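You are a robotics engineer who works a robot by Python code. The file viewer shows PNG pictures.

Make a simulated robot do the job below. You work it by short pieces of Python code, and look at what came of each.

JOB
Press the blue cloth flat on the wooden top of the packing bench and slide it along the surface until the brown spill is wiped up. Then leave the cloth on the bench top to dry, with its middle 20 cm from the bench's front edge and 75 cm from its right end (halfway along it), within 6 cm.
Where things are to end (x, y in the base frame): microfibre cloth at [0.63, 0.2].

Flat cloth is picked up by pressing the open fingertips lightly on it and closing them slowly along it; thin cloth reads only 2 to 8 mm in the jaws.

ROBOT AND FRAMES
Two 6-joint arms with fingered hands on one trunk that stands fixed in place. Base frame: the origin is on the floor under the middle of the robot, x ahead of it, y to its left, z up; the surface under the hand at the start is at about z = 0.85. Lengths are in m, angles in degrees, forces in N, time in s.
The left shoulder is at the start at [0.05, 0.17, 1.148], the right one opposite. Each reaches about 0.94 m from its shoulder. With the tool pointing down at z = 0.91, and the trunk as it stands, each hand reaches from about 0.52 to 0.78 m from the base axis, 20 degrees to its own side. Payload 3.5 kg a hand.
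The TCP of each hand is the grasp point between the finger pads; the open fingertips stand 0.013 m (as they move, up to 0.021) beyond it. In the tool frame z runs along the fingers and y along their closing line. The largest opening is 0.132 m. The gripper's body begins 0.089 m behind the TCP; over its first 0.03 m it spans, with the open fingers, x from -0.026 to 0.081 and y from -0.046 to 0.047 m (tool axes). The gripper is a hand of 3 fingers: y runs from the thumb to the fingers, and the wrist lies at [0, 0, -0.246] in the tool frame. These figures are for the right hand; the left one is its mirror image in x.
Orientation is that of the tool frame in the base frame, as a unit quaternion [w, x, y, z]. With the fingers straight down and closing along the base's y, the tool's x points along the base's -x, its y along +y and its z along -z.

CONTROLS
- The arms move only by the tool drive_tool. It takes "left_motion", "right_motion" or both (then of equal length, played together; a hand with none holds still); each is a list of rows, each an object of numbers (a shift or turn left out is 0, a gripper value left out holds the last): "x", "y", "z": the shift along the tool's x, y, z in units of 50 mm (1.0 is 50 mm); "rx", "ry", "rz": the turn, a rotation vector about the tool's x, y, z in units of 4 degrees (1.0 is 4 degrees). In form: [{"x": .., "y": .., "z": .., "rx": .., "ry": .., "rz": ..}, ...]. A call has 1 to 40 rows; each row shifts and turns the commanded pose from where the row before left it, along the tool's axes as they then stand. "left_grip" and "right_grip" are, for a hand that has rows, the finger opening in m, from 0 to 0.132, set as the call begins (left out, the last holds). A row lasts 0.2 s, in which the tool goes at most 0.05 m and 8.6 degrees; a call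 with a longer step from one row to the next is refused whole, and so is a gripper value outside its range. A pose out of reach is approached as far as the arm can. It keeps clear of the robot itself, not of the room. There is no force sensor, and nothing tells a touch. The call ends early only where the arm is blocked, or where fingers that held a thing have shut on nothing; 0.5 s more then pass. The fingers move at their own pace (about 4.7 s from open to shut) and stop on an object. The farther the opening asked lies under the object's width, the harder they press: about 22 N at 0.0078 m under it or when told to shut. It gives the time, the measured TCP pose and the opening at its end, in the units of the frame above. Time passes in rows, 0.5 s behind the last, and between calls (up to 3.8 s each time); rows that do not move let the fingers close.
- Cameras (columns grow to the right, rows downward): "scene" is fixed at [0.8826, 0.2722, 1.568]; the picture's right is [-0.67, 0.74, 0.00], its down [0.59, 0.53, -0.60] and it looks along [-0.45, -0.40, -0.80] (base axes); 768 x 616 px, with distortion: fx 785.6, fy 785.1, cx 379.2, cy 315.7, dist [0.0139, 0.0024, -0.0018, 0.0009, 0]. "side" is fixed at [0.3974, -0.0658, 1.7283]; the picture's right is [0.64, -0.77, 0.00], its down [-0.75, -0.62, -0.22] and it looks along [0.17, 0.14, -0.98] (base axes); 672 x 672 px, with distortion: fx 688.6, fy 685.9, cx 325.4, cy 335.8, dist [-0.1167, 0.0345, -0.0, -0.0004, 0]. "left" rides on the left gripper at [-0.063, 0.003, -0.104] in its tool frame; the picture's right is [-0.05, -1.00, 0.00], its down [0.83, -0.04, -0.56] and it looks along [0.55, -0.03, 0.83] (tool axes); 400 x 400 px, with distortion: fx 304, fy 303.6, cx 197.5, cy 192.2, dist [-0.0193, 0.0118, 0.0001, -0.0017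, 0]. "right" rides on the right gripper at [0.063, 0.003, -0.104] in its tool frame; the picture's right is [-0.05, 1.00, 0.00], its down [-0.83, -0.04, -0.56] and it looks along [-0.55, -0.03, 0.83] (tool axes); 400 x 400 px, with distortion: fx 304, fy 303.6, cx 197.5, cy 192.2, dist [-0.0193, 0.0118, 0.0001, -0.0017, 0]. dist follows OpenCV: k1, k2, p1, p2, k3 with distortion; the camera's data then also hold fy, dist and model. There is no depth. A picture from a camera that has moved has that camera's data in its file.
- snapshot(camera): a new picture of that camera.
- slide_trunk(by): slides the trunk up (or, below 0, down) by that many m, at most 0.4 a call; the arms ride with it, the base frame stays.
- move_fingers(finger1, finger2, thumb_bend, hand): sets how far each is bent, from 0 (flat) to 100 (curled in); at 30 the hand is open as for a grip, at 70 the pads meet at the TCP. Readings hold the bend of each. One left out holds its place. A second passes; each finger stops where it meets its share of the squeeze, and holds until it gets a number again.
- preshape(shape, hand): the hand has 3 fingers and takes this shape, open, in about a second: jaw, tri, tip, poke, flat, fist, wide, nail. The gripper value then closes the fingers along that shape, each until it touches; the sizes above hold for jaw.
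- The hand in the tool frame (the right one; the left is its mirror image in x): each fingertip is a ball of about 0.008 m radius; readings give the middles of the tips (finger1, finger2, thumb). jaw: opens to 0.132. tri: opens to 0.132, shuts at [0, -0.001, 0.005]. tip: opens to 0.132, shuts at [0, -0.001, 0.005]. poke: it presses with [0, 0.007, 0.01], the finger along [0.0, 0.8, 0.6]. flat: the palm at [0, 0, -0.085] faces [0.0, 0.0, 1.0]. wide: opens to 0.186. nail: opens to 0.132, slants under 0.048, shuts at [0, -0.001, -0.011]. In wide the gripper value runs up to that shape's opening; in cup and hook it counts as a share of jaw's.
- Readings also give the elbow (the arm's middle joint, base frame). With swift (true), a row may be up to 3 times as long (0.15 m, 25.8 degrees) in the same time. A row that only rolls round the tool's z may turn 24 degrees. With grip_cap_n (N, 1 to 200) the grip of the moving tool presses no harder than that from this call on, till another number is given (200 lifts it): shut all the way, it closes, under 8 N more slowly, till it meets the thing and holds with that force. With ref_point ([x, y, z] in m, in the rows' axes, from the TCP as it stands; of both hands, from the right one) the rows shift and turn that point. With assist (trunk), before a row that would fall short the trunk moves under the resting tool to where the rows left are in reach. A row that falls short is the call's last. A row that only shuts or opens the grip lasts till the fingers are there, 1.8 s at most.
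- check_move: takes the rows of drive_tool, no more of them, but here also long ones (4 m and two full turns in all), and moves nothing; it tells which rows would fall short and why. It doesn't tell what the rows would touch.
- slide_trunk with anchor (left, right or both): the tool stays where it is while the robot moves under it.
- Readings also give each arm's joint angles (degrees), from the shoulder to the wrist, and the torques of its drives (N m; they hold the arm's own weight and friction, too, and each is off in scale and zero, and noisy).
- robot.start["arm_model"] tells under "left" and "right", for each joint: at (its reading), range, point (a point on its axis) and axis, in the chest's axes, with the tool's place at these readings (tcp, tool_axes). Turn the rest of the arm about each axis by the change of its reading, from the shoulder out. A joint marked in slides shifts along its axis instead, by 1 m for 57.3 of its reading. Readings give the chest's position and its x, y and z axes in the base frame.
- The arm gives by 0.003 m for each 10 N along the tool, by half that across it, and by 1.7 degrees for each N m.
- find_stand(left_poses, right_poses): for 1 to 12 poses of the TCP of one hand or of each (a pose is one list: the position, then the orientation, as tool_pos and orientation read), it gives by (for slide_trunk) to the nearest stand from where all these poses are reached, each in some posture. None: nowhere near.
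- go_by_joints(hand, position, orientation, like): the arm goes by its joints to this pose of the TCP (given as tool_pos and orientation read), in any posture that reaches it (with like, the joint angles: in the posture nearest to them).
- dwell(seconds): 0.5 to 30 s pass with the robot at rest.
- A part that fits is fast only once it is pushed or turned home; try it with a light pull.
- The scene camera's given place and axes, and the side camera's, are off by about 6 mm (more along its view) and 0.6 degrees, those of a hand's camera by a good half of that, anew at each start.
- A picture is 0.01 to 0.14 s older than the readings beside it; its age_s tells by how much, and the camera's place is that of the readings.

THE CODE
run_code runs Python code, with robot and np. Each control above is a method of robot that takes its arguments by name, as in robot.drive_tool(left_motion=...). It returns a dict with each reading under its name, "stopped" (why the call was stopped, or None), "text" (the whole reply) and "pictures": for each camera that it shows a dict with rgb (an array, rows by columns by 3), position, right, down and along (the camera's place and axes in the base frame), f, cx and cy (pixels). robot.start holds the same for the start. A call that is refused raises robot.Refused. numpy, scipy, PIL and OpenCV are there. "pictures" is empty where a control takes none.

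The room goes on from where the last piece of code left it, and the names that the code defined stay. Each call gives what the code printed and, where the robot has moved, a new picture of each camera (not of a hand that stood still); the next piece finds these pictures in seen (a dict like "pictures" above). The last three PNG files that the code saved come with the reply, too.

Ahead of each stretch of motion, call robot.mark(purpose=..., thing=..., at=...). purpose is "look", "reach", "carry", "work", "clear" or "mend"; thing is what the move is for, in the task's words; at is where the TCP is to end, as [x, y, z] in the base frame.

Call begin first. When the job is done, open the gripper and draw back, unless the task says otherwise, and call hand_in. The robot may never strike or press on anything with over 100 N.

Request:
begin()

```text
The code runs in /workdir/runs/start0.
clock: 0.0
left_tool_pos: [0.6219, 0.2519, 1.0434]
left_orientation: [-0.001, -0.001, 1.0, 0.0]
left_width: 0.1317
left_shape: jaw
left_bend: [30.0, 30.0, 30.0]
left_fingertips: [[-0.012, 0.0743, 0.0049], [0.0111, 0.0742, 0.0054], [0.0005, -0.075, 0.004]]
left_joint angles: [8.2, 104.0, 0.0, 10.0, 0.0, -104.0, 81.8]
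left_joint torques: [0.56, 11.01, -0.55, 5.69, 0.04, 0.01, 0.2]
left_elbow: [0.5254, 0.2375, 1.2666]
right_tool_pos: [0.5607, -0.2015, 1.0217]
right_orientation: [0.0, 0.001, 1.0, 0.0]
right_width: 0.132
right_shape: jaw
right_bend: [30.0, 30.0, 30.0]
right_fingertips: [[0.0113, 0.0736, 0.0047], [-0.0123, 0.0736, 0.0053], [0.0, -0.0756, 0.0044]]
right_joint angles: [3.6, 103.3, 0.0, 6.1, 0.0, -103.3, -93.6]
right_joint torques: [0.93, 13.65, -1.19, 6.12, -0.01, -0.2, -0.06]
right_elbow: [0.4635, -0.1973, 1.2458]
trunk travel left (down, up): [-0.633, 0.077]
chest position: [-0.0003, 0.0009, 1.1481]
chest axes: [[1.0, 0.0, -0.0002], [0.0, 1.0, -0.0001], [0.0002, 0.0001, 1.0]]
at 0 s; pictures: scene, right, left, side
```

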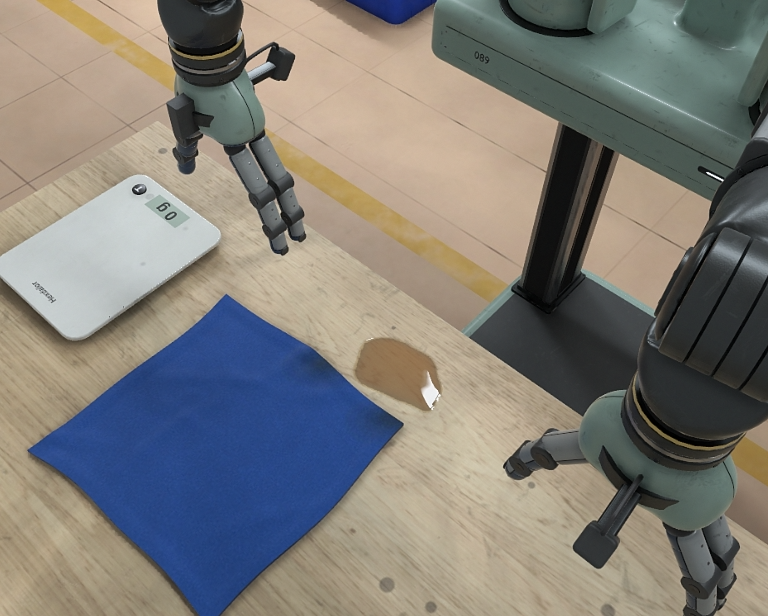

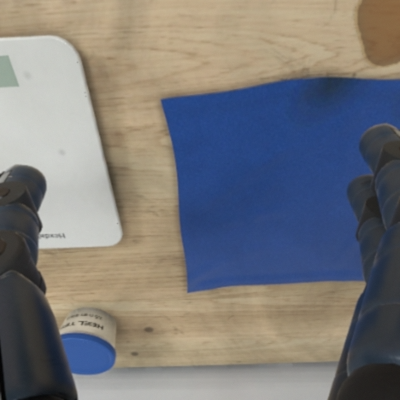

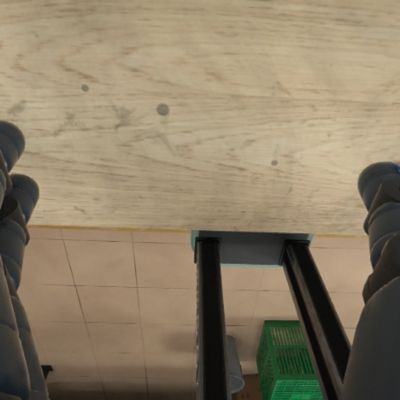

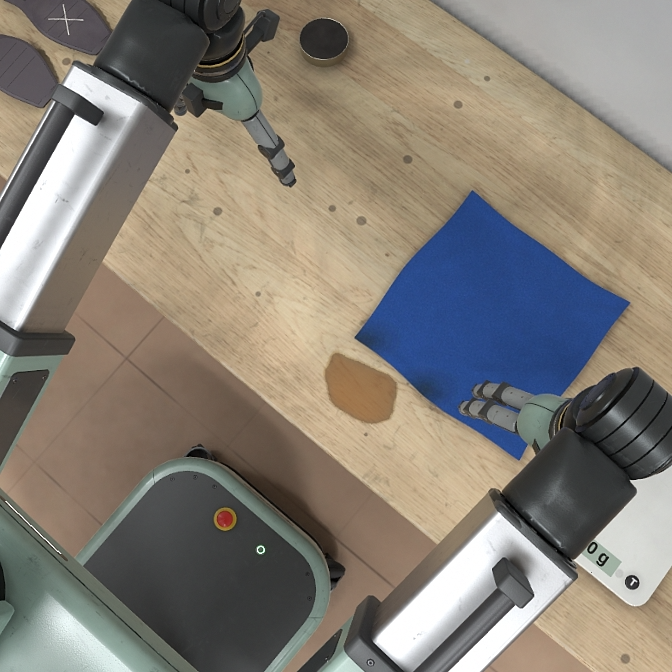

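```python
import cv2, json
from PIL import Image
S=robot.start
print(S.keys())
for k,p in S['pictures'].items():
    print(k,{a:(b if a!='rgb' else b.shape) for a,b in p.items()})
print(S['arm_model'])
for k in ['scene','side']:
    Image.fromarray(S['pictures'][k]['rgb']).resize((S['pictures'][k]['rgb'].shape[1]*2,S['pictures'][k]['rgb'].shape[0]*2),Image.LANCZOS).save(k+'0.png')
```

```text
dict_keys(['stopped', 'text', 'clock', 'left_tool_pos', 'left_orientation', 'left_width', 'left_shape', 'left_bend', 'left_fingertips', 'left_joint angles', 'left_joint torques', 'left_elbow', 'right_tool_pos', 'right_orientation', 'right_width', 'right_shape', 'right_bend', 'right_fingertips', 'right_joint angles', 'right_joint torques', 'right_elbow', 'trunk travel left (down, up)', 'chest position', 'chest axes', 'pictures', 'arm_model'])
scene {'position': array([0.8826, 0.2722, 1.568 ]), 'right': array([-0.6689,  0.7433,  0.    ]), 'down': array([ 0.592 ,  0.5328, -0.6047]), 'along': array([-0.4495, -0.4045, -0.7964]), 'f': 785.6, 'cx': 379.2, 'cy': 315.7, 'fy': 785.1, 'dist': array([ 0.0139,  0.0024, -0.0018,  0.0009,  0.    ]), 'model': 'radial', 'age_s': 0.124, 'rgb': (616, 768, 3)}
right {'position': array([ 0.4978, -0.1977,  1.1269]), 'right': array([ 5.280e-02,  9.986e-01, -2.000e-04]), 'down': array([ 0.831 , -0.0439,  0.5546]), 'along': array([ 0.5537, -0.0295, -0.8322]), 'f': 304.0, 'cx': 197.5, 'cy': 192.2, 'fy': 303.6, 'dist': array([-0.0193,  0.0118,  0.0001, -0.0017,  0.    ]), 'model': 'radial', 'age_s': 0.121, 'rgb': (400, 400, 3)}
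left {'position': array([0.6824, 0.256 , 1.1485]), 'right': array([ 0.0517, -0.9986, -0.0012]), 'down': array([-0.8307, -0.0436,  0.555 ]), 'along': array([-0.5542, -0.0277, -0.8319]), 'f': 304.0, 'cx': 197.5, 'cy': 192.2, 'fy': 303.6, 'dist': array([-0.0193,  0.0118,  0.0001, -0.0017,  0.    ]), 'model': 'radial', 'age_s': 0.104, 'rgb': (400, 400, 3)}
side {'position': array([ 0.3974, -0.0658,  1.7283]), 'right': array([ 0.6389, -0.7693,  0.    ]), 'down': array([-0.7512, -0.6238, -0.2159]), 'along': array([ 0.1661,  0.1379, -0.9764]), 'f': 688.6, 'cx': 325.4, 'cy': 335.8, 'fy': 685.9, 'dist': array([-0.1167,  0.0345, -0.    , -0.0004,  0.    ]), 'model': 'radial', 'age_s': 0.117, 'rgb': (672, 672, 3)}
{'left': {'at': [8.21, 104.02, 0.01, 9.96, -0.01, -104.01, 81.79], 'range': [[-107.0, 107.0], [38.0, 138.0], [0.0, 0.0], [0.0, 16.0], [-164.0, 164.0], [-115.0, 115.0], [-172.0, 172.0]], 'point': [[0.0498, 0.1699, -0.1293], [0.0498, 0.1699, 0.0007], [0.3378, 0.2115, 0.0735], [0.524, 0.2383, 0.1205], [0.524, 0.2383, 0.1205], [0.62, 0.2522, 0.1447], [0.62, 0.2522, 0.0797]], 'axis': [[-0.0002, -0.0001, 1.0], [0.1428, -0.9898, 0.0], [0.0, 0.0, 0.0], [0.9602, 0.1385, 0.2425], [-0.9602, -0.1385, -0.2425], [0.1428, -0.9897, -0.0001], [-0.0003, -0.0002, 1.0]], 'slides': [False, False, False, True, False, False, False], 'tcp': [0.62, 0.2522, -0.1016], 'tool_axes': [[-1.0, 0.0, -0.0003], [0.0, 1.0, 0.0002], [0.0003, 0.0002, -1.0]]}, 'right': {'at': [3.58, 103.29, 0.0, 6.11, -0.01, -103.3, -93.59], 'range': [[-107.0, 107.0], [38.0, 138.0], [0.0, 0.0], [0.0, 16.0], [-164.0, 164.0], [-115.0, 115.0], [-172.0, 172.0]], 'point': [[0.0498, -0.1701, -0.1293], [0.0498, -0.1701, 0.0007], [0.3411, -0.1883, 0.0697], [0.4641, -0.196, 0.0989], [0.4641, -0.196, 0.0989], [0.5613, -0.2021, 0.1219],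 [0.5613, -0.2021, 0.0569]], 'axis': [[0.0002, 0.0001, -1.0], [-0.0624, -0.9981, -0.0001], [0.0, 0.0, 0.0], [0.9713, -0.0607, 0.2302], [0.9713, -0.0607, 0.2302], [-0.0624, -0.998, 0.0], [0.0002, 0.0, -1.0]], 'slides': [False, False, False, True, False, False, False], 'tcp': [0.5613, -0.2021, -0.1244], 'tool_axes': [[-1.0, -0.0002, -0.0002], [-0.0002, 1.0, 0.0], [0.0002, 0.0, -1.0]]}}
at 0 s; pictures: scene0.png, side0.png
```

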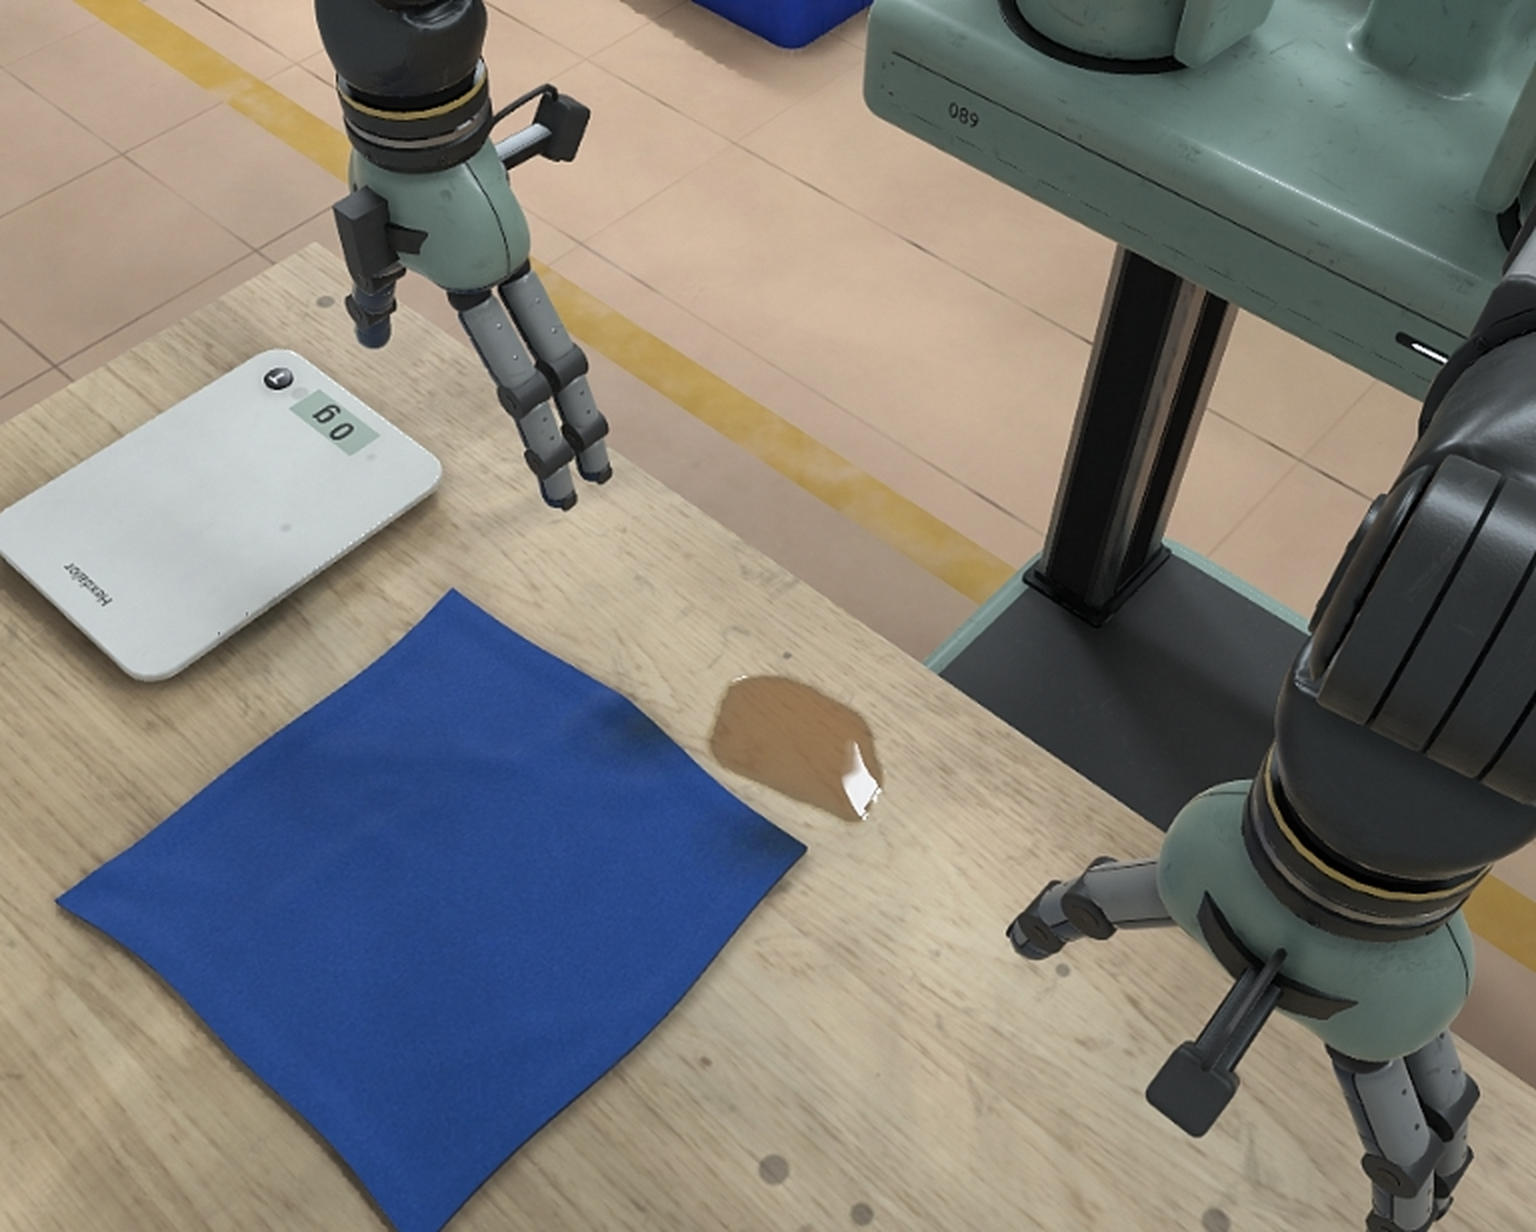

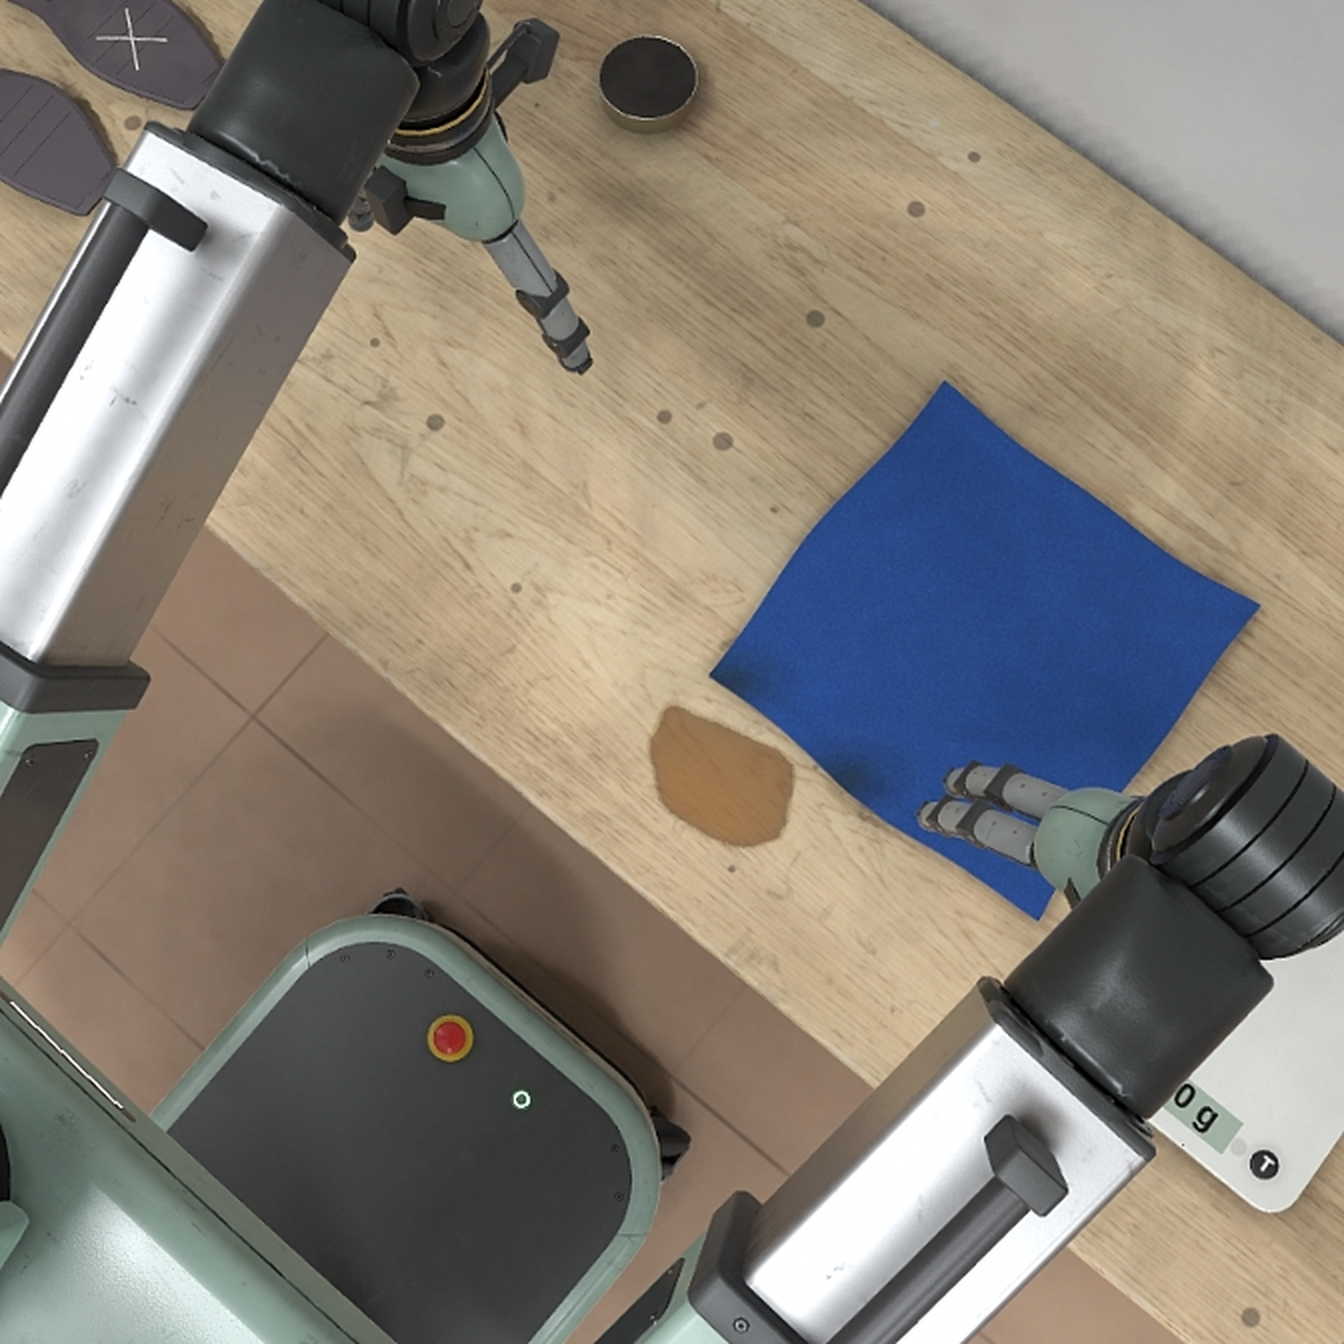

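```python
def Kd(p): return np.array([[p['f'],0,p['cx']],[0,p.get('fy',p['f']),p['cy']],[0,0,1.]]), np.array(p['dist'],float)
def Rm(p): return np.array([p['right'],p['down'],p['along']])
def ray(p,uv):
    K,d=Kd(p); n=cv2.undistortPoints(np.array([[uv]],float),K,d)[0,0]
    v=Rm(p).T@np.array([n[0],n[1],1.]); return np.array(p['position']),v/np.linalg.norm(v)
def onz(p,uv,z=0.85):
    o,v=ray(p,uv); return o+v*(z-o[2])/v[2]
def proj(p,X):
    K,d=Kd(p); X=np.atleast_2d(X).astype(float); c=(X-p['position'])@Rm(p).T
    return cv2.projectPoints(c,np.zeros(3),np.zeros(3),K,d)[0][:,0]
def tri(obs):
    A=np.zeros((3,3));b=np.zeros(3);rs=[ray(p,uv) for p,uv in obs]
    for o,v in rs:
        M=np.eye(3)-np.outer(v,v);A+=M;b+=M@o
    X=np.linalg.solve(A,b)
    return X.round(4),[round(float(np.linalg.norm(np.cross(X-o,v))),4) for o,v in rs]
P=S['pictures'];sc,sd,rc,lc=P['scene'],P['side'],P['right'],P['left']
h=lambda u,v:((u-.5)/2,(v-.5)/2)
print('near-left',tri([(sc,h(807,849)),(sd,h(710,676))]))
print('near-right',tri([(sc,h(453,588)),(sd,h(1040,920))]),tri([(sc,h(453,588)),(sd,h(1040,920)),(rc,(161.5,99))]))
print('far-right',tri([(sc,h(55,902)),(sd,h(1260,605))]),tri([(sc,h(55,902)),(sd,h(1260,605)),(rc,(187.5,292))]))
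print('knot1',tri([(sc,h(774,1169)),(sd,h(722,441))]),tri([(sc,h(774,1169)),(sd,h(722,441))]))
print('knot2',tri([(sc,h(861,1213)),(sd,h(664,416))]))
print('knot3',tri([(sc,h(787,656)),(sd,h(731,869))]))
print('knot4',tri([(sc,h(1063,970)),(sd,h(516,588))]),tri([(sc,h(1063,970)),(sd,h(516,588)),(lc,(274,162))]))
print('knot5',tri([(sc,h(1215,1220)),(sd,h(435,423))]),tri([(sc,h(1215,1220)),(sd,h(435,423)),(lc,(162.5,109.5))]))
print('knot6',tri([(sc,h(325,301)),(sd,h(1250,1317))]))
def ortho(p,z=0.85,x0=0.35,x1=1.0,y0=-0.6,y1=0.55,s=1000,grid=True):
    xs=np.arange(x1,x0,-1/s);ys=np.arange(y1,y0,-1/s)
    Y,X=np.meshgrid(ys,xs);pts=np.stack([X,Y,np.full_like(X,z)],-1).reshape(-1,3)
    c=(pts-p['position'])@Rm(p).T; K,d=Kd(p)
    a=c[:,0]/c[:,2];b=c[:,1]/c[:,2];r2=a*a+b*b;k=1+d[0]*r2+d[1]*r2*r2
    u=(a*k+2*d[2]*a*b+d[3]*(r2+2*a*a))*K[0,0]+K[0,2];v=(b*k+d[2]*(r2+2*b*b)+2*d[3]*a*b)*K[1,1]+K[1,2]
    u[c[:,2]<=0.01]=-10
    im=cv2.remap(np.ascontiguousarray(p['rgb']),u.reshape(X.shape).astype('f4'),v.reshape(X.shape).astype('f4'),cv2.INTER_CUBIC)
    if grid:
        for x in np.arange(np.ceil(x0*10)/10,x1,0.1):
            r=int(round((x1-x)*s));cv2.line(im,(0,r),(im.shape[1],r),(255,255,255),1);cv2.putText(im,'x%.1f'%x,(2,r-2),0,0.45,(255,0,0),1)
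        for y in np.arange(np.ceil(y0*10)/10,y1,0.1):
            r=int(round((y1-y)*s));cv2.line(im,(r,0),(r,im.shape[0]),(255,255,255),1);cv2.putText(im,'y%.1f'%y,(r+2,12),0,0.45,(255,0,0),1)
    return im
Image.fromarray(ortho(sc)).save('o1.png');Image.fromarray(ortho(sd)).save('o2.png');Image.fromarray(np.maximum(ortho(rc),ortho(lc))).save('o3.png')
```

```text
near-left (array([0.5686, 0.025 , 0.858 ]), [0.0016, 0.0016])
near-right (array([ 0.5785, -0.2346,  0.8647]), [0.0023, 0.0023]) (array([ 0.5772, -0.2345,  0.8628]), [0.0036, 0.0014, 0.0028])
far-right (array([ 0.8424, -0.2291,  0.8631]), [0.004, 0.004]) (array([ 0.8426, -0.2304,  0.8584]), [0.0052, 0.0034, 0.0023])
knot1 (array([0.7014, 0.1214, 0.8559]), [0.0024, 0.0024]) (array([0.7014, 0.1214, 0.8559]), [0.0024, 0.0024])
knot2 (array([0.6902, 0.1631, 0.8562]), [0.0023, 0.0023])
knot3 (array([ 0.4811, -0.0647,  0.8553]), [0.0023, 0.0023])
knot4 (array([0.5339, 0.1612, 0.8544]), [0.0018, 0.0018]) (array([0.5327, 0.1624, 0.8542]), [0.0034, 0.0005, 0.0032])
knot5 (array([0.5871, 0.2808, 0.8544]), [0.002, 0.002]) (array([0.586 , 0.2822, 0.8559]), [0.0041, 0.0002, 0.0042])
knot6 (array([ 0.4697, -0.4858,  0.8609]), [0.0038, 0.0038])
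at 0 s; pictures: o1.png, o2.png, o3.png
```

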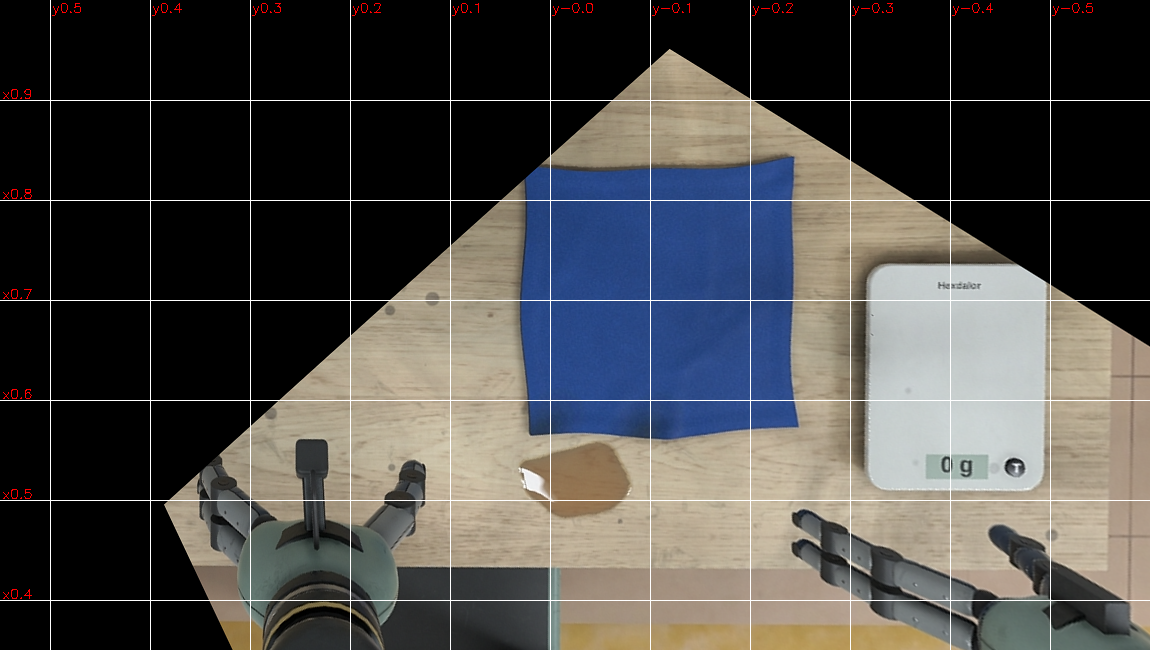

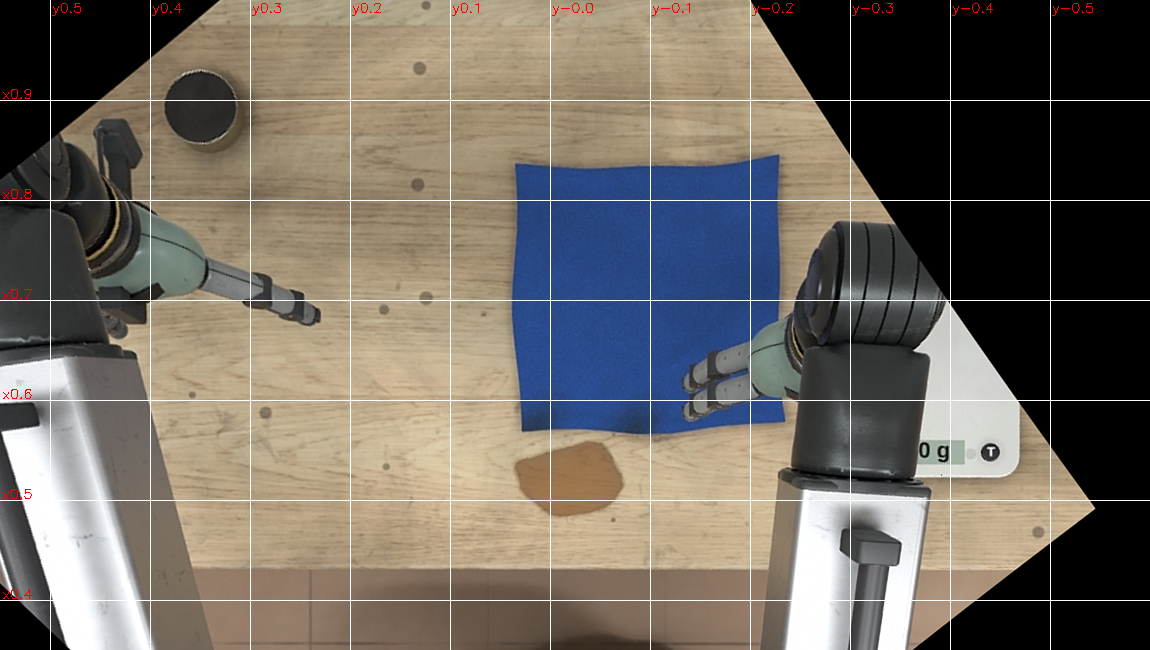

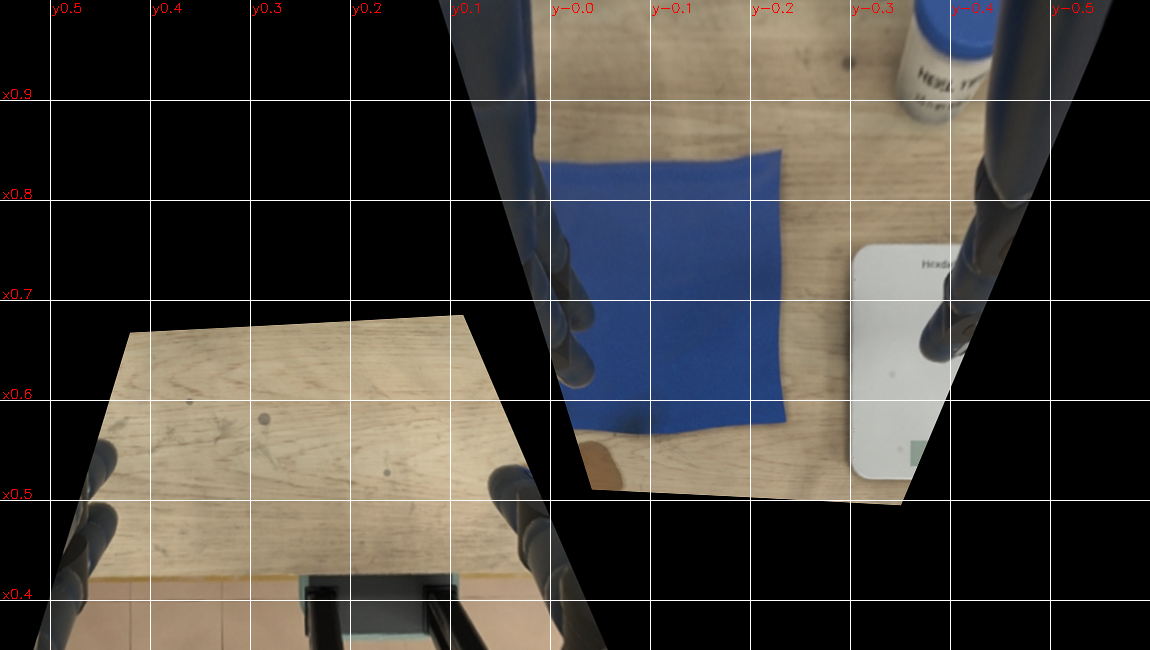

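```python
def crop(p,u,v,r=30,k=8,pts=None):
    im=p['rgb'];u0=int(u-r);v0=int(v-r)
    M=np.array([[k,0,-u0*k],[0,k,-v0*k]],float)
    c=cv2.warpAffine(np.ascontiguousarray(im),M,(2*r*k,2*r*k),flags=cv2.INTER_CUBIC)
    if pts is not None:
        for a,b in pts: cv2.circle(c,(int((a-u0)*k),int((b-v0)*k)),3,(255,0,0),-1)
    cv2.putText(c,'%d,%d'%(u0,v0),(2,14),0,0.5,(255,0,0),1)
    return c
from scipy.spatial.transform import Rotation as Ro
def Rq(q): return Ro.from_quat([q[1],q[2],q[3],q[0]])
def tips(r,hd): return np.array(r[hd+'_tool_pos'])+Rq(r[hd+'_orientation']).apply(np.array(r[hd+'_fingertips']))
tr,tl=tips(S,'right'),tips(S,'left')
ims=[]
for p,T in [(sc,tr[:2]),(sc,tr[2:]),(sc,tl[2:]),(sd,tr[:2]),(sd,tl[2:]),(sd,tl[:2])]:
    uv=proj(p,T);m=uv.mean(0);print(uv.round(1));ims.append(crop(p,m[0],m[1],pts=uv))
Image.fromarray(np.vstack([np.hstack(ims[:3]),np.hstack(ims[3:])])).save('c1.png')
Image.fromarray(np.hstack([crop(sc,360,380,100,4),crop(sd,390,370,100,4)])).save('c2.png')
```

```text
[[301.1 234.9]
 [283.2 249. ]]
[[190.9 168.8]]
[[520.7 471.3]]
[[464.9 410.5]
 [478.4 393.3]]
[[285.3 179. ]]
[[192.6  95.9]
 [178.9 110.2]]
at 0 s; pictures: c1.png, c2.png
```

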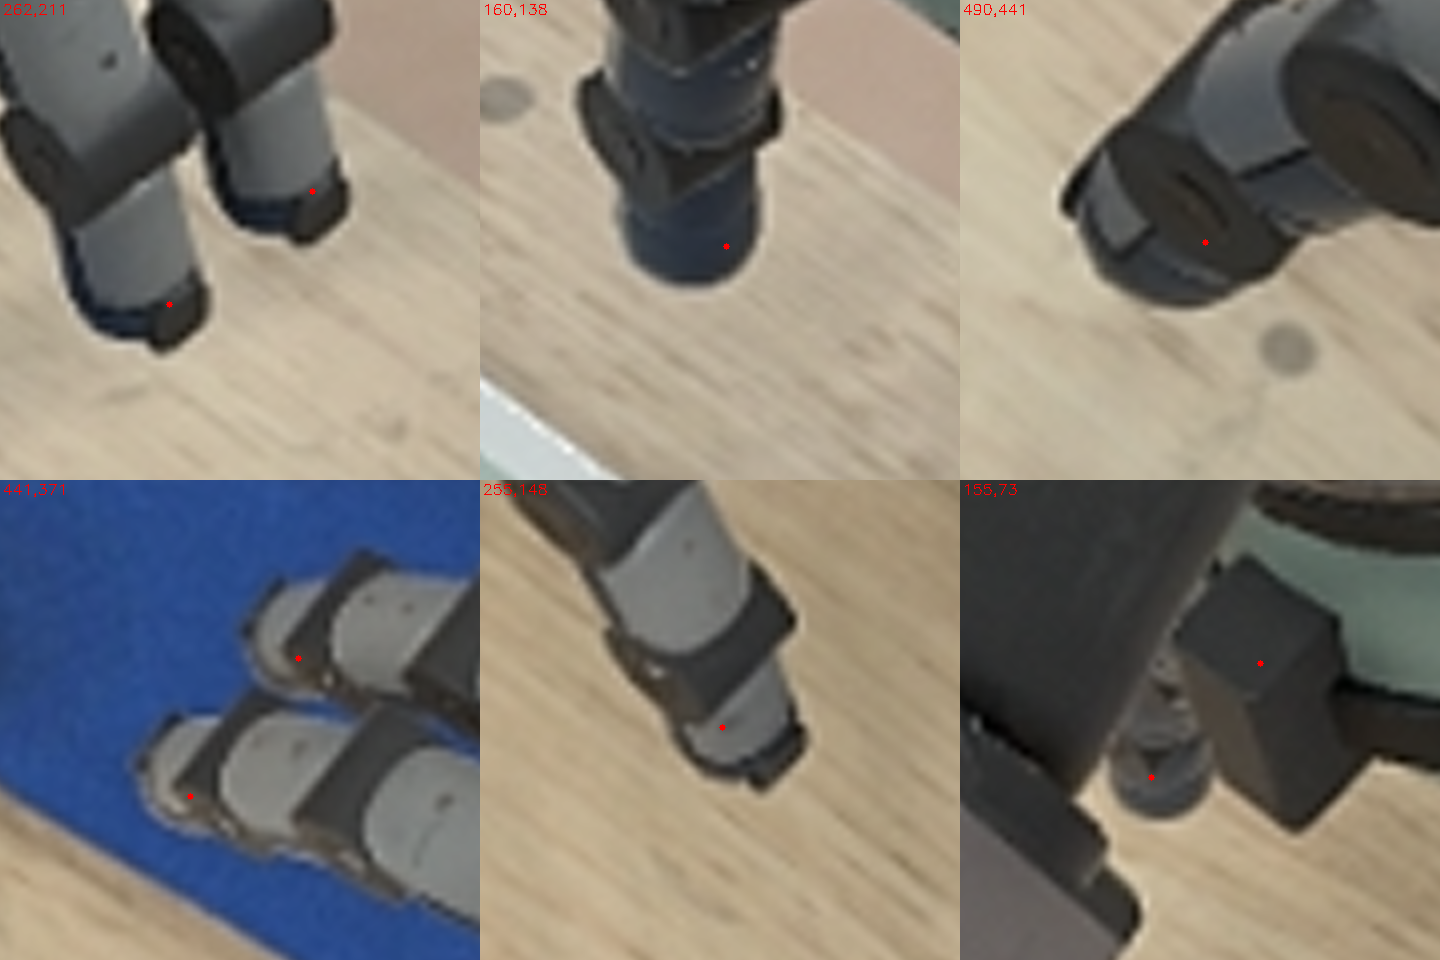

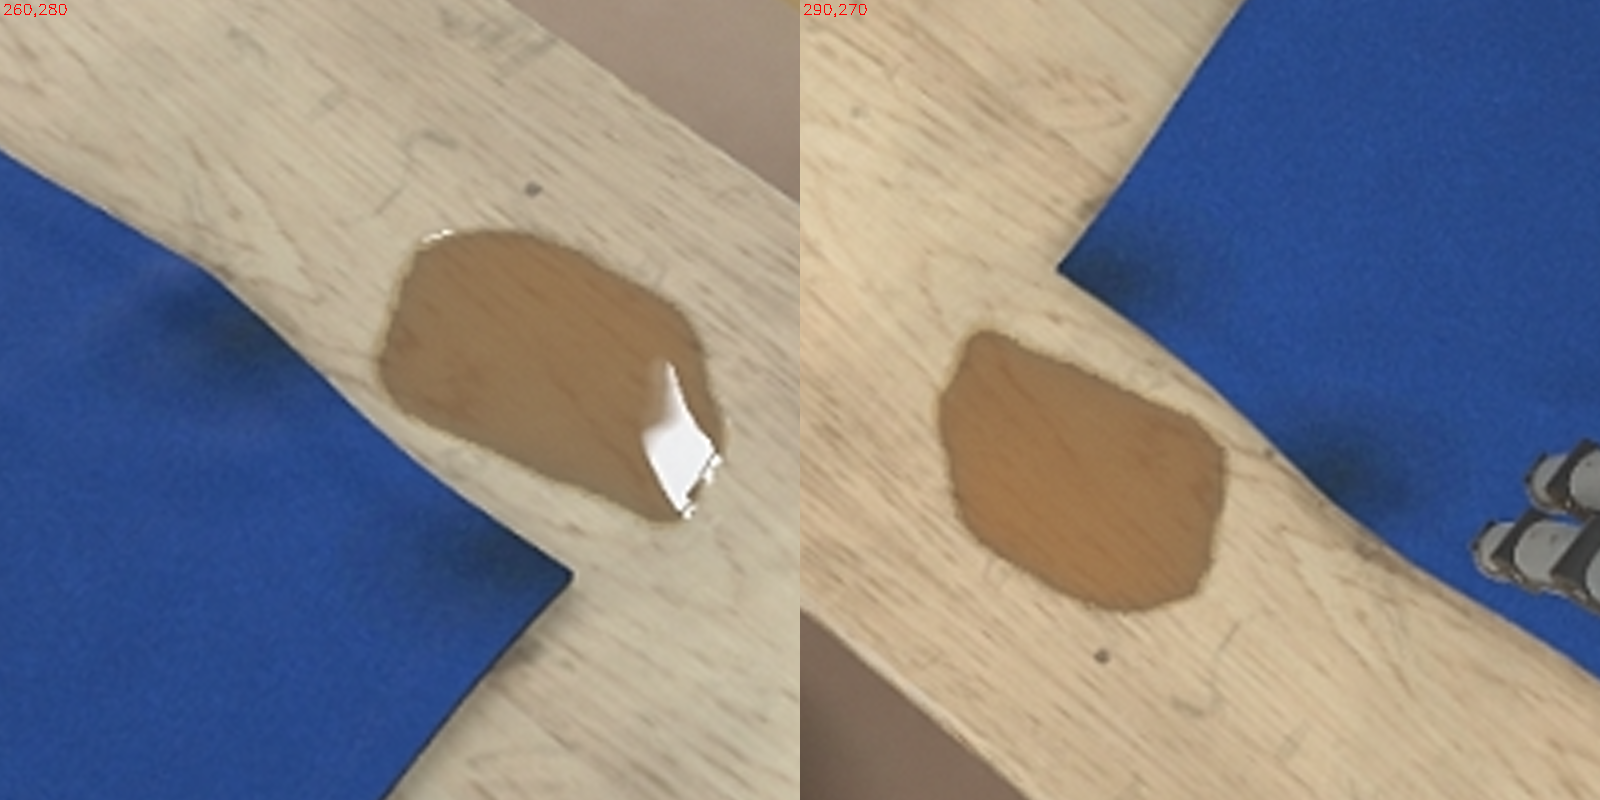

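```python
from scipy.optimize import least_squares
cams={'sc':sc,'sd':sd,'rc':rc,'lc':lc};names=list(cams)
def adj(p,d):
    q=dict(p);R=Ro.from_rotvec(d[3:]);q['position']=p['position']+d[:3]
    for k in ['right','down','along']: q[k]=R.apply(p[k])
    return q
known=[('sc',tr[0],(296,233.3)),('sc',tr[1],(278.6,246.4)),('sc',tr[2],(186.2,165.8)),('sc',tl[2],(516.5,467.9)),
('sd',tr[0],(465.8,407.6)),('sd',tr[1],(479.1,390.5)),('sd',tl[2],(286.9,178.2)),('sd',tl[1],(180.2,109))]
feat=[({'sc':h(774,1169),'sd':h(722,441)},1),({'sc':h(861,1213),'sd':h(664,416)},1),({'sc':h(787,656),'sd':h(731,869)},1),
({'sc':h(1063,970),'sd':h(516,588),'lc':(274,162)},1),({'sc':h(1215,1220),'sd':h(435,423),'lc':(162.5,109.5)},1),({'sc':h(325,301),'sd':h(1250,1317)},1),
({'sd':h(375,342),'lc':(84.5,87.5)},1),({'sc':h(705,1062),'sd':h(774,509)},1),
({'sc':h(807,849),'sd':h(710,676)},0),({'sc':h(453,588),'sd':h(1040,920),'rc':(161.5,99)},0),({'sc':h(55,902),'sd':h(1260,605),'rc':(187.5,292)},0)]
X0=np.array([tri([(cams[c],uv) for c,uv in f.items()])[0] for f,_ in feat])
def res(x):
    C={n:adj(cams[n],x[6*i:6*i+6]) for i,n in enumerate(names)};z=x[24];X=x[25:].reshape(-1,3);r=[]
    for i,n in enumerate(names):
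        k=1 if i<2 else .55
        r+=list(x[6*i:6*i+3]/(0.005*k))+list(x[6*i+3:6*i+6]/np.radians(.45*k))
    for c,T,uv in known: r+=list((proj(C[c],T)[0]-uv)/1.2)
    for (f,on),Xi in zip(feat,X):
        for c,uv in f.items(): r+=list((proj(C[c],Xi)[0]-uv)/0.6)
        if on:r.append((Xi[2]-z)/0.0002)
    return np.array(r)
s=least_squares(res,np.r_[np.zeros(24),0.85,X0.ravel()],x_scale=0.01,diff_step=None)
cov=np.linalg.inv(s.jac.T@s.jac)
print('z',s.x[24],np.sqrt(cov[24,24]),s.cost);print(s.x[:24].reshape(4,6).round(4));print(s.x[25:].reshape(-1,3).round(4))
D={'scene':s.x[:6],'side':s.x[6:12]}
fix=lambda k,p: adj(p,D[k])
a=ortho(fix('scene',sc),z=s.x[24],y0=-0.4,y1=0.2,x0=.4,x1=.9,s=1200);b=ortho(fix('side',sd),z=s.x[24],y0=-0.4,y1=0.2,x0=.4,x1=.9,s=1200)
Image.fromarray(np.hstack([a,b])).save('o1.png')
```

```text
z 0.8513521116888877 0.0016817165898297744 9.051290857058511
[[ 0.0027  0.0001 -0.0027  0.0056  0.0075 -0.0015]
 [-0.0026  0.002   0.0037 -0.003   0.0011 -0.0019]
 [-0.0008 -0.0012 -0.0001 -0.0008  0.0009  0.0014]
 [ 0.0014 -0.0014 -0.0025 -0.0021 -0.0013 -0.0042]]
[[ 0.6993  0.1234  0.8514]
 [ 0.688   0.1652  0.8514]
 [ 0.4774 -0.0634  0.8513]
 [ 0.5311  0.1635  0.8513]
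 [ 0.5845  0.2838  0.8513]
 [ 0.4641 -0.4906  0.8514]
 [ 0.6026  0.3575  0.8514]
 [ 0.6834  0.0657  0.8514]
 [ 0.5654  0.0267  0.8532]
 [ 0.575  -0.2351  0.858 ]
 [ 0.8411 -0.2303  0.8555]]
at 0 s; pictures: o1.png
```

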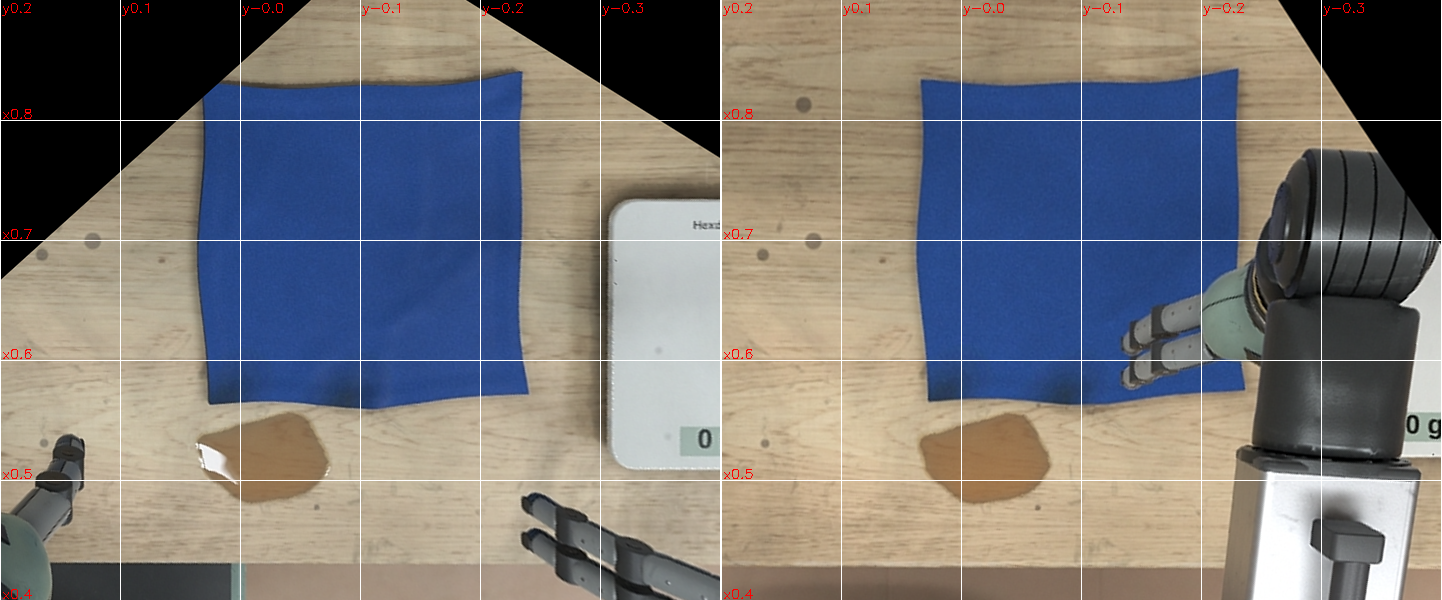

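```python
R0=np.diag([-1.,1,-1])
cmd={'right':np.array(S['right_tool_pos']),'left':np.array(S['left_tool_pos'])}
def rows(start,pts):
    out=[];p=np.array(start,float)
    for q in pts:
        d=R0.T@(np.array(q)-p)/0.05;out.append(dict(x=float(d[0]),y=float(d[1]),z=float(d[2])));p=np.array(q,float)
    return out
def ease(n):
    t=np.arange(1,n+1)/n;return t*t*(3-2*t)
def bez(ctrl,n):
    out=[]
    for t in ease(n):
        c=np.array(ctrl,float)
        while len(c)>1:c=c[:-1]*(1-t)+c[1:]*t
        out.append(c[0])
    return out
def show(r,hd='right'):
    print('stopped',r['stopped'],'t',r['clock'],'cmd',cmd[hd].round(4))
    for k in ['tool_pos','orientation','width','bend','fingertips','joint angles','joint torques']: print('  ',k,r[hd+'_'+k])
    print('   chest',r['chest position'])
z=0.863
print(robot.check_move(right_motion=rows(cmd['right'],[(0.63,-0.09,z),(0.5,-0.11,z),(0.49,0.0,z),(0.54,0.0,z)]))['text'])
print(robot.check_move(right_motion=rows(cmd['right'],[(0.63,-0.09,z),(0.5,0.11,z),(0.56,0.21,z),(0.56,0.21,0.95)]),left_motion=rows(cmd['left'],[(0.58,0.44,1.06)]*4))['text'])
```

```text
every row is in reach
right fingertips at the last pose, as now bent (base frame): [[0.529, 0.073, 0.859], [0.553, 0.073, 0.859], [0.541, -0.076, 0.86]]
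every row is in reach
left fingertips at the last pose, as now bent (base frame): [[0.59, 0.514, 1.057], [0.566, 0.514, 1.057], [0.578, 0.365, 1.058]]
right fingertips at the last pose, as now bent (base frame): [[0.549, 0.283, 0.946], [0.573, 0.283, 0.946], [0.561, 0.134, 0.947]]
at 0 s; pictures: scene, side
```

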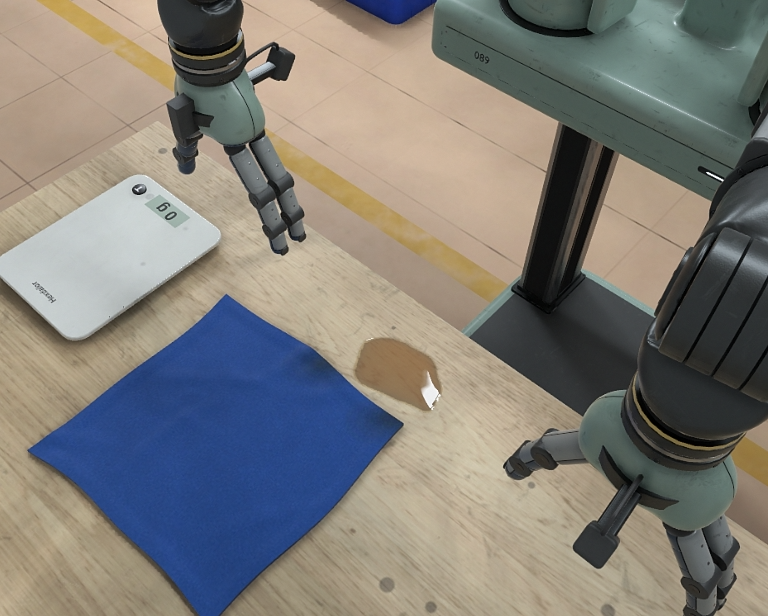

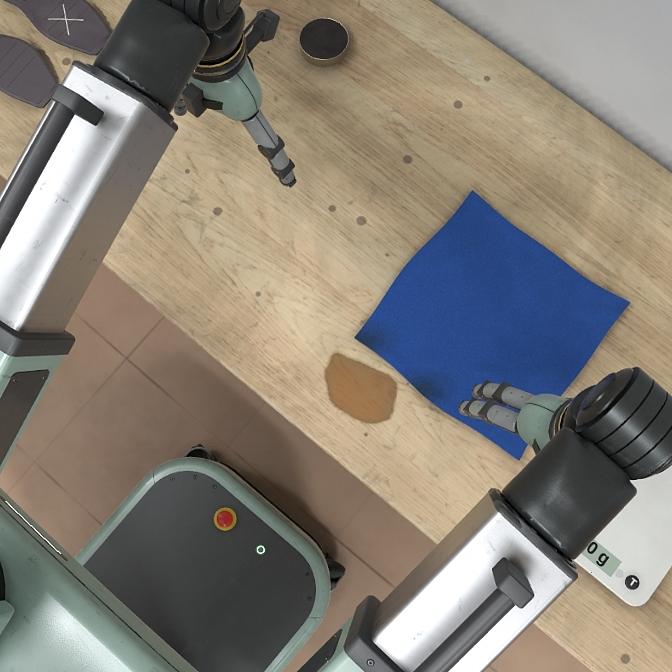

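```python
def go(rp=None,lp=None,**kw):
    a={}
    if rp is not None:a['right_motion']=rows(cmd['right'],rp)
    if lp is not None:a['left_motion']=rows(cmd['left'],lp)
    r=robot.drive_tool(**a,**kw)
    if rp is not None:cmd['right']=np.array(rp[-1],float)
    if lp is not None:cmd['left']=np.array(lp[-1],float)
    return r
T=[0.63,-0.09,0.872]
robot.mark(purpose='reach',thing='blue cloth',at=T)
r=go(bez([cmd['right'],(0.63,-0.09,0.97),T],11),bez([cmd['left'],(0.58,0.44,1.06)],11))
show(r);show(r,'left');r_free=r
```

```text
stopped None t 3.6 cmd [ 0.63  -0.09   0.872]
   tool_pos [0.63, -0.0889, 0.872]
   orientation [0.0, 0.001, 1.0, 0.0]
   width 0.132
   bend [30.0, 30.0, 30.0]
   fingertips [[0.0113, 0.0736, 0.0047], [-0.0123, 0.0736, 0.0053], [0.0, -0.0756, 0.0044]]
   joint angles [-7.8, 87.3, 0.0, 9.5, 0.0, -87.3, -82.2]
   joint torques [1.33, 15.56, -1.19, -0.25, -0.01, -0.14, -0.11]
   chest [-0.0002, 0.0013, 1.1481]
stopped None t 3.6 cmd [0.58 0.44 1.06]
   tool_pos [0.5776, 0.4399, 1.0632]
   orientation [-0.001, -0.001, 1.0, 0.0]
   width 0.1317
   bend [30.0, 30.0, 30.0]
   fingertips [[-0.012, 0.0743, 0.0049], [0.0111, 0.0742, 0.0054], [0.0005, -0.075, 0.004]]
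   joint angles [27.0, 105.3, 0.0, 11.1, 0.0, -105.3, 63.0]
   joint torques [0.73, 11.5, -0.66, 6.2, 0.06, -0.01, 0.17]
   chest [-0.0002, 0.0013, 1.1481]
at 4 s; pictures: scene, right, left, side
```

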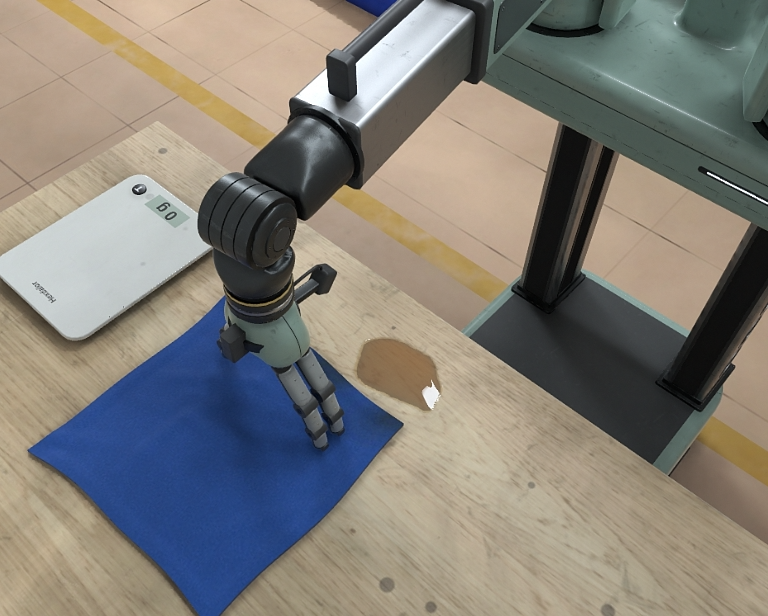

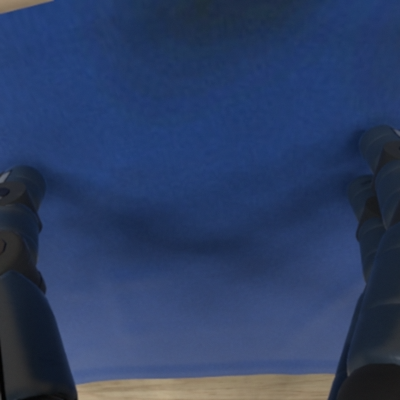

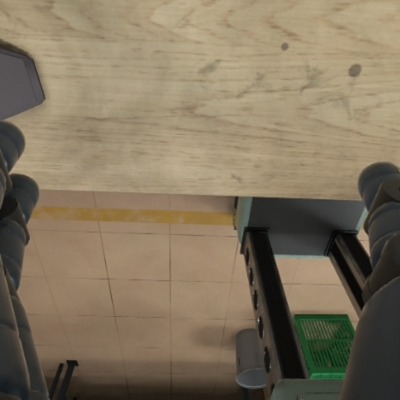

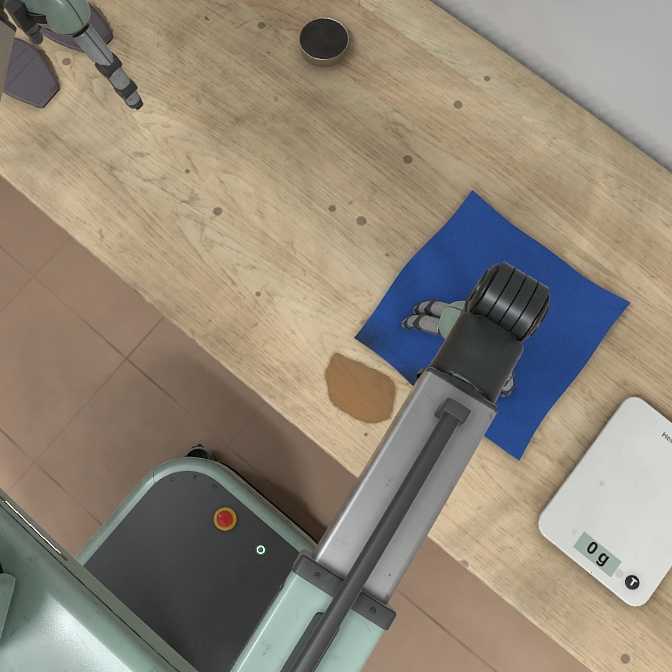

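```python
T=[0.63,-0.09,0.863]
robot.mark(purpose='work',thing='blue cloth',at=T)
r=go(bez([cmd['right'],T],3));show(r)
print('F~',(r_free['right_joint torques'][1]-r['right_joint torques'][1])/0.585)
```

```text
stopped None t 4.6 cmd [ 0.63  -0.09   0.863]
   tool_pos [0.6299, -0.0906, 0.8659]
   orientation [0.0, 0.001, 1.0, 0.0]
   width 0.132
   bend [30.0, 30.0, 30.0]
   fingertips [[0.0113, 0.0736, 0.0047], [-0.0123, 0.0736, 0.0053], [0.0, -0.0756, 0.0044]]
   joint angles [-7.7, 86.6, 0.0, 9.6, 0.1, -86.5, -82.3]
   joint torques [0.72, 13.12, -1.17, -0.42, 0.03, -0.24, -0.04]
   chest [-0.0004, 0.0013, 1.1482]
F~ 4.170940170940173
at 5 s; pictures: scene, right, side
```

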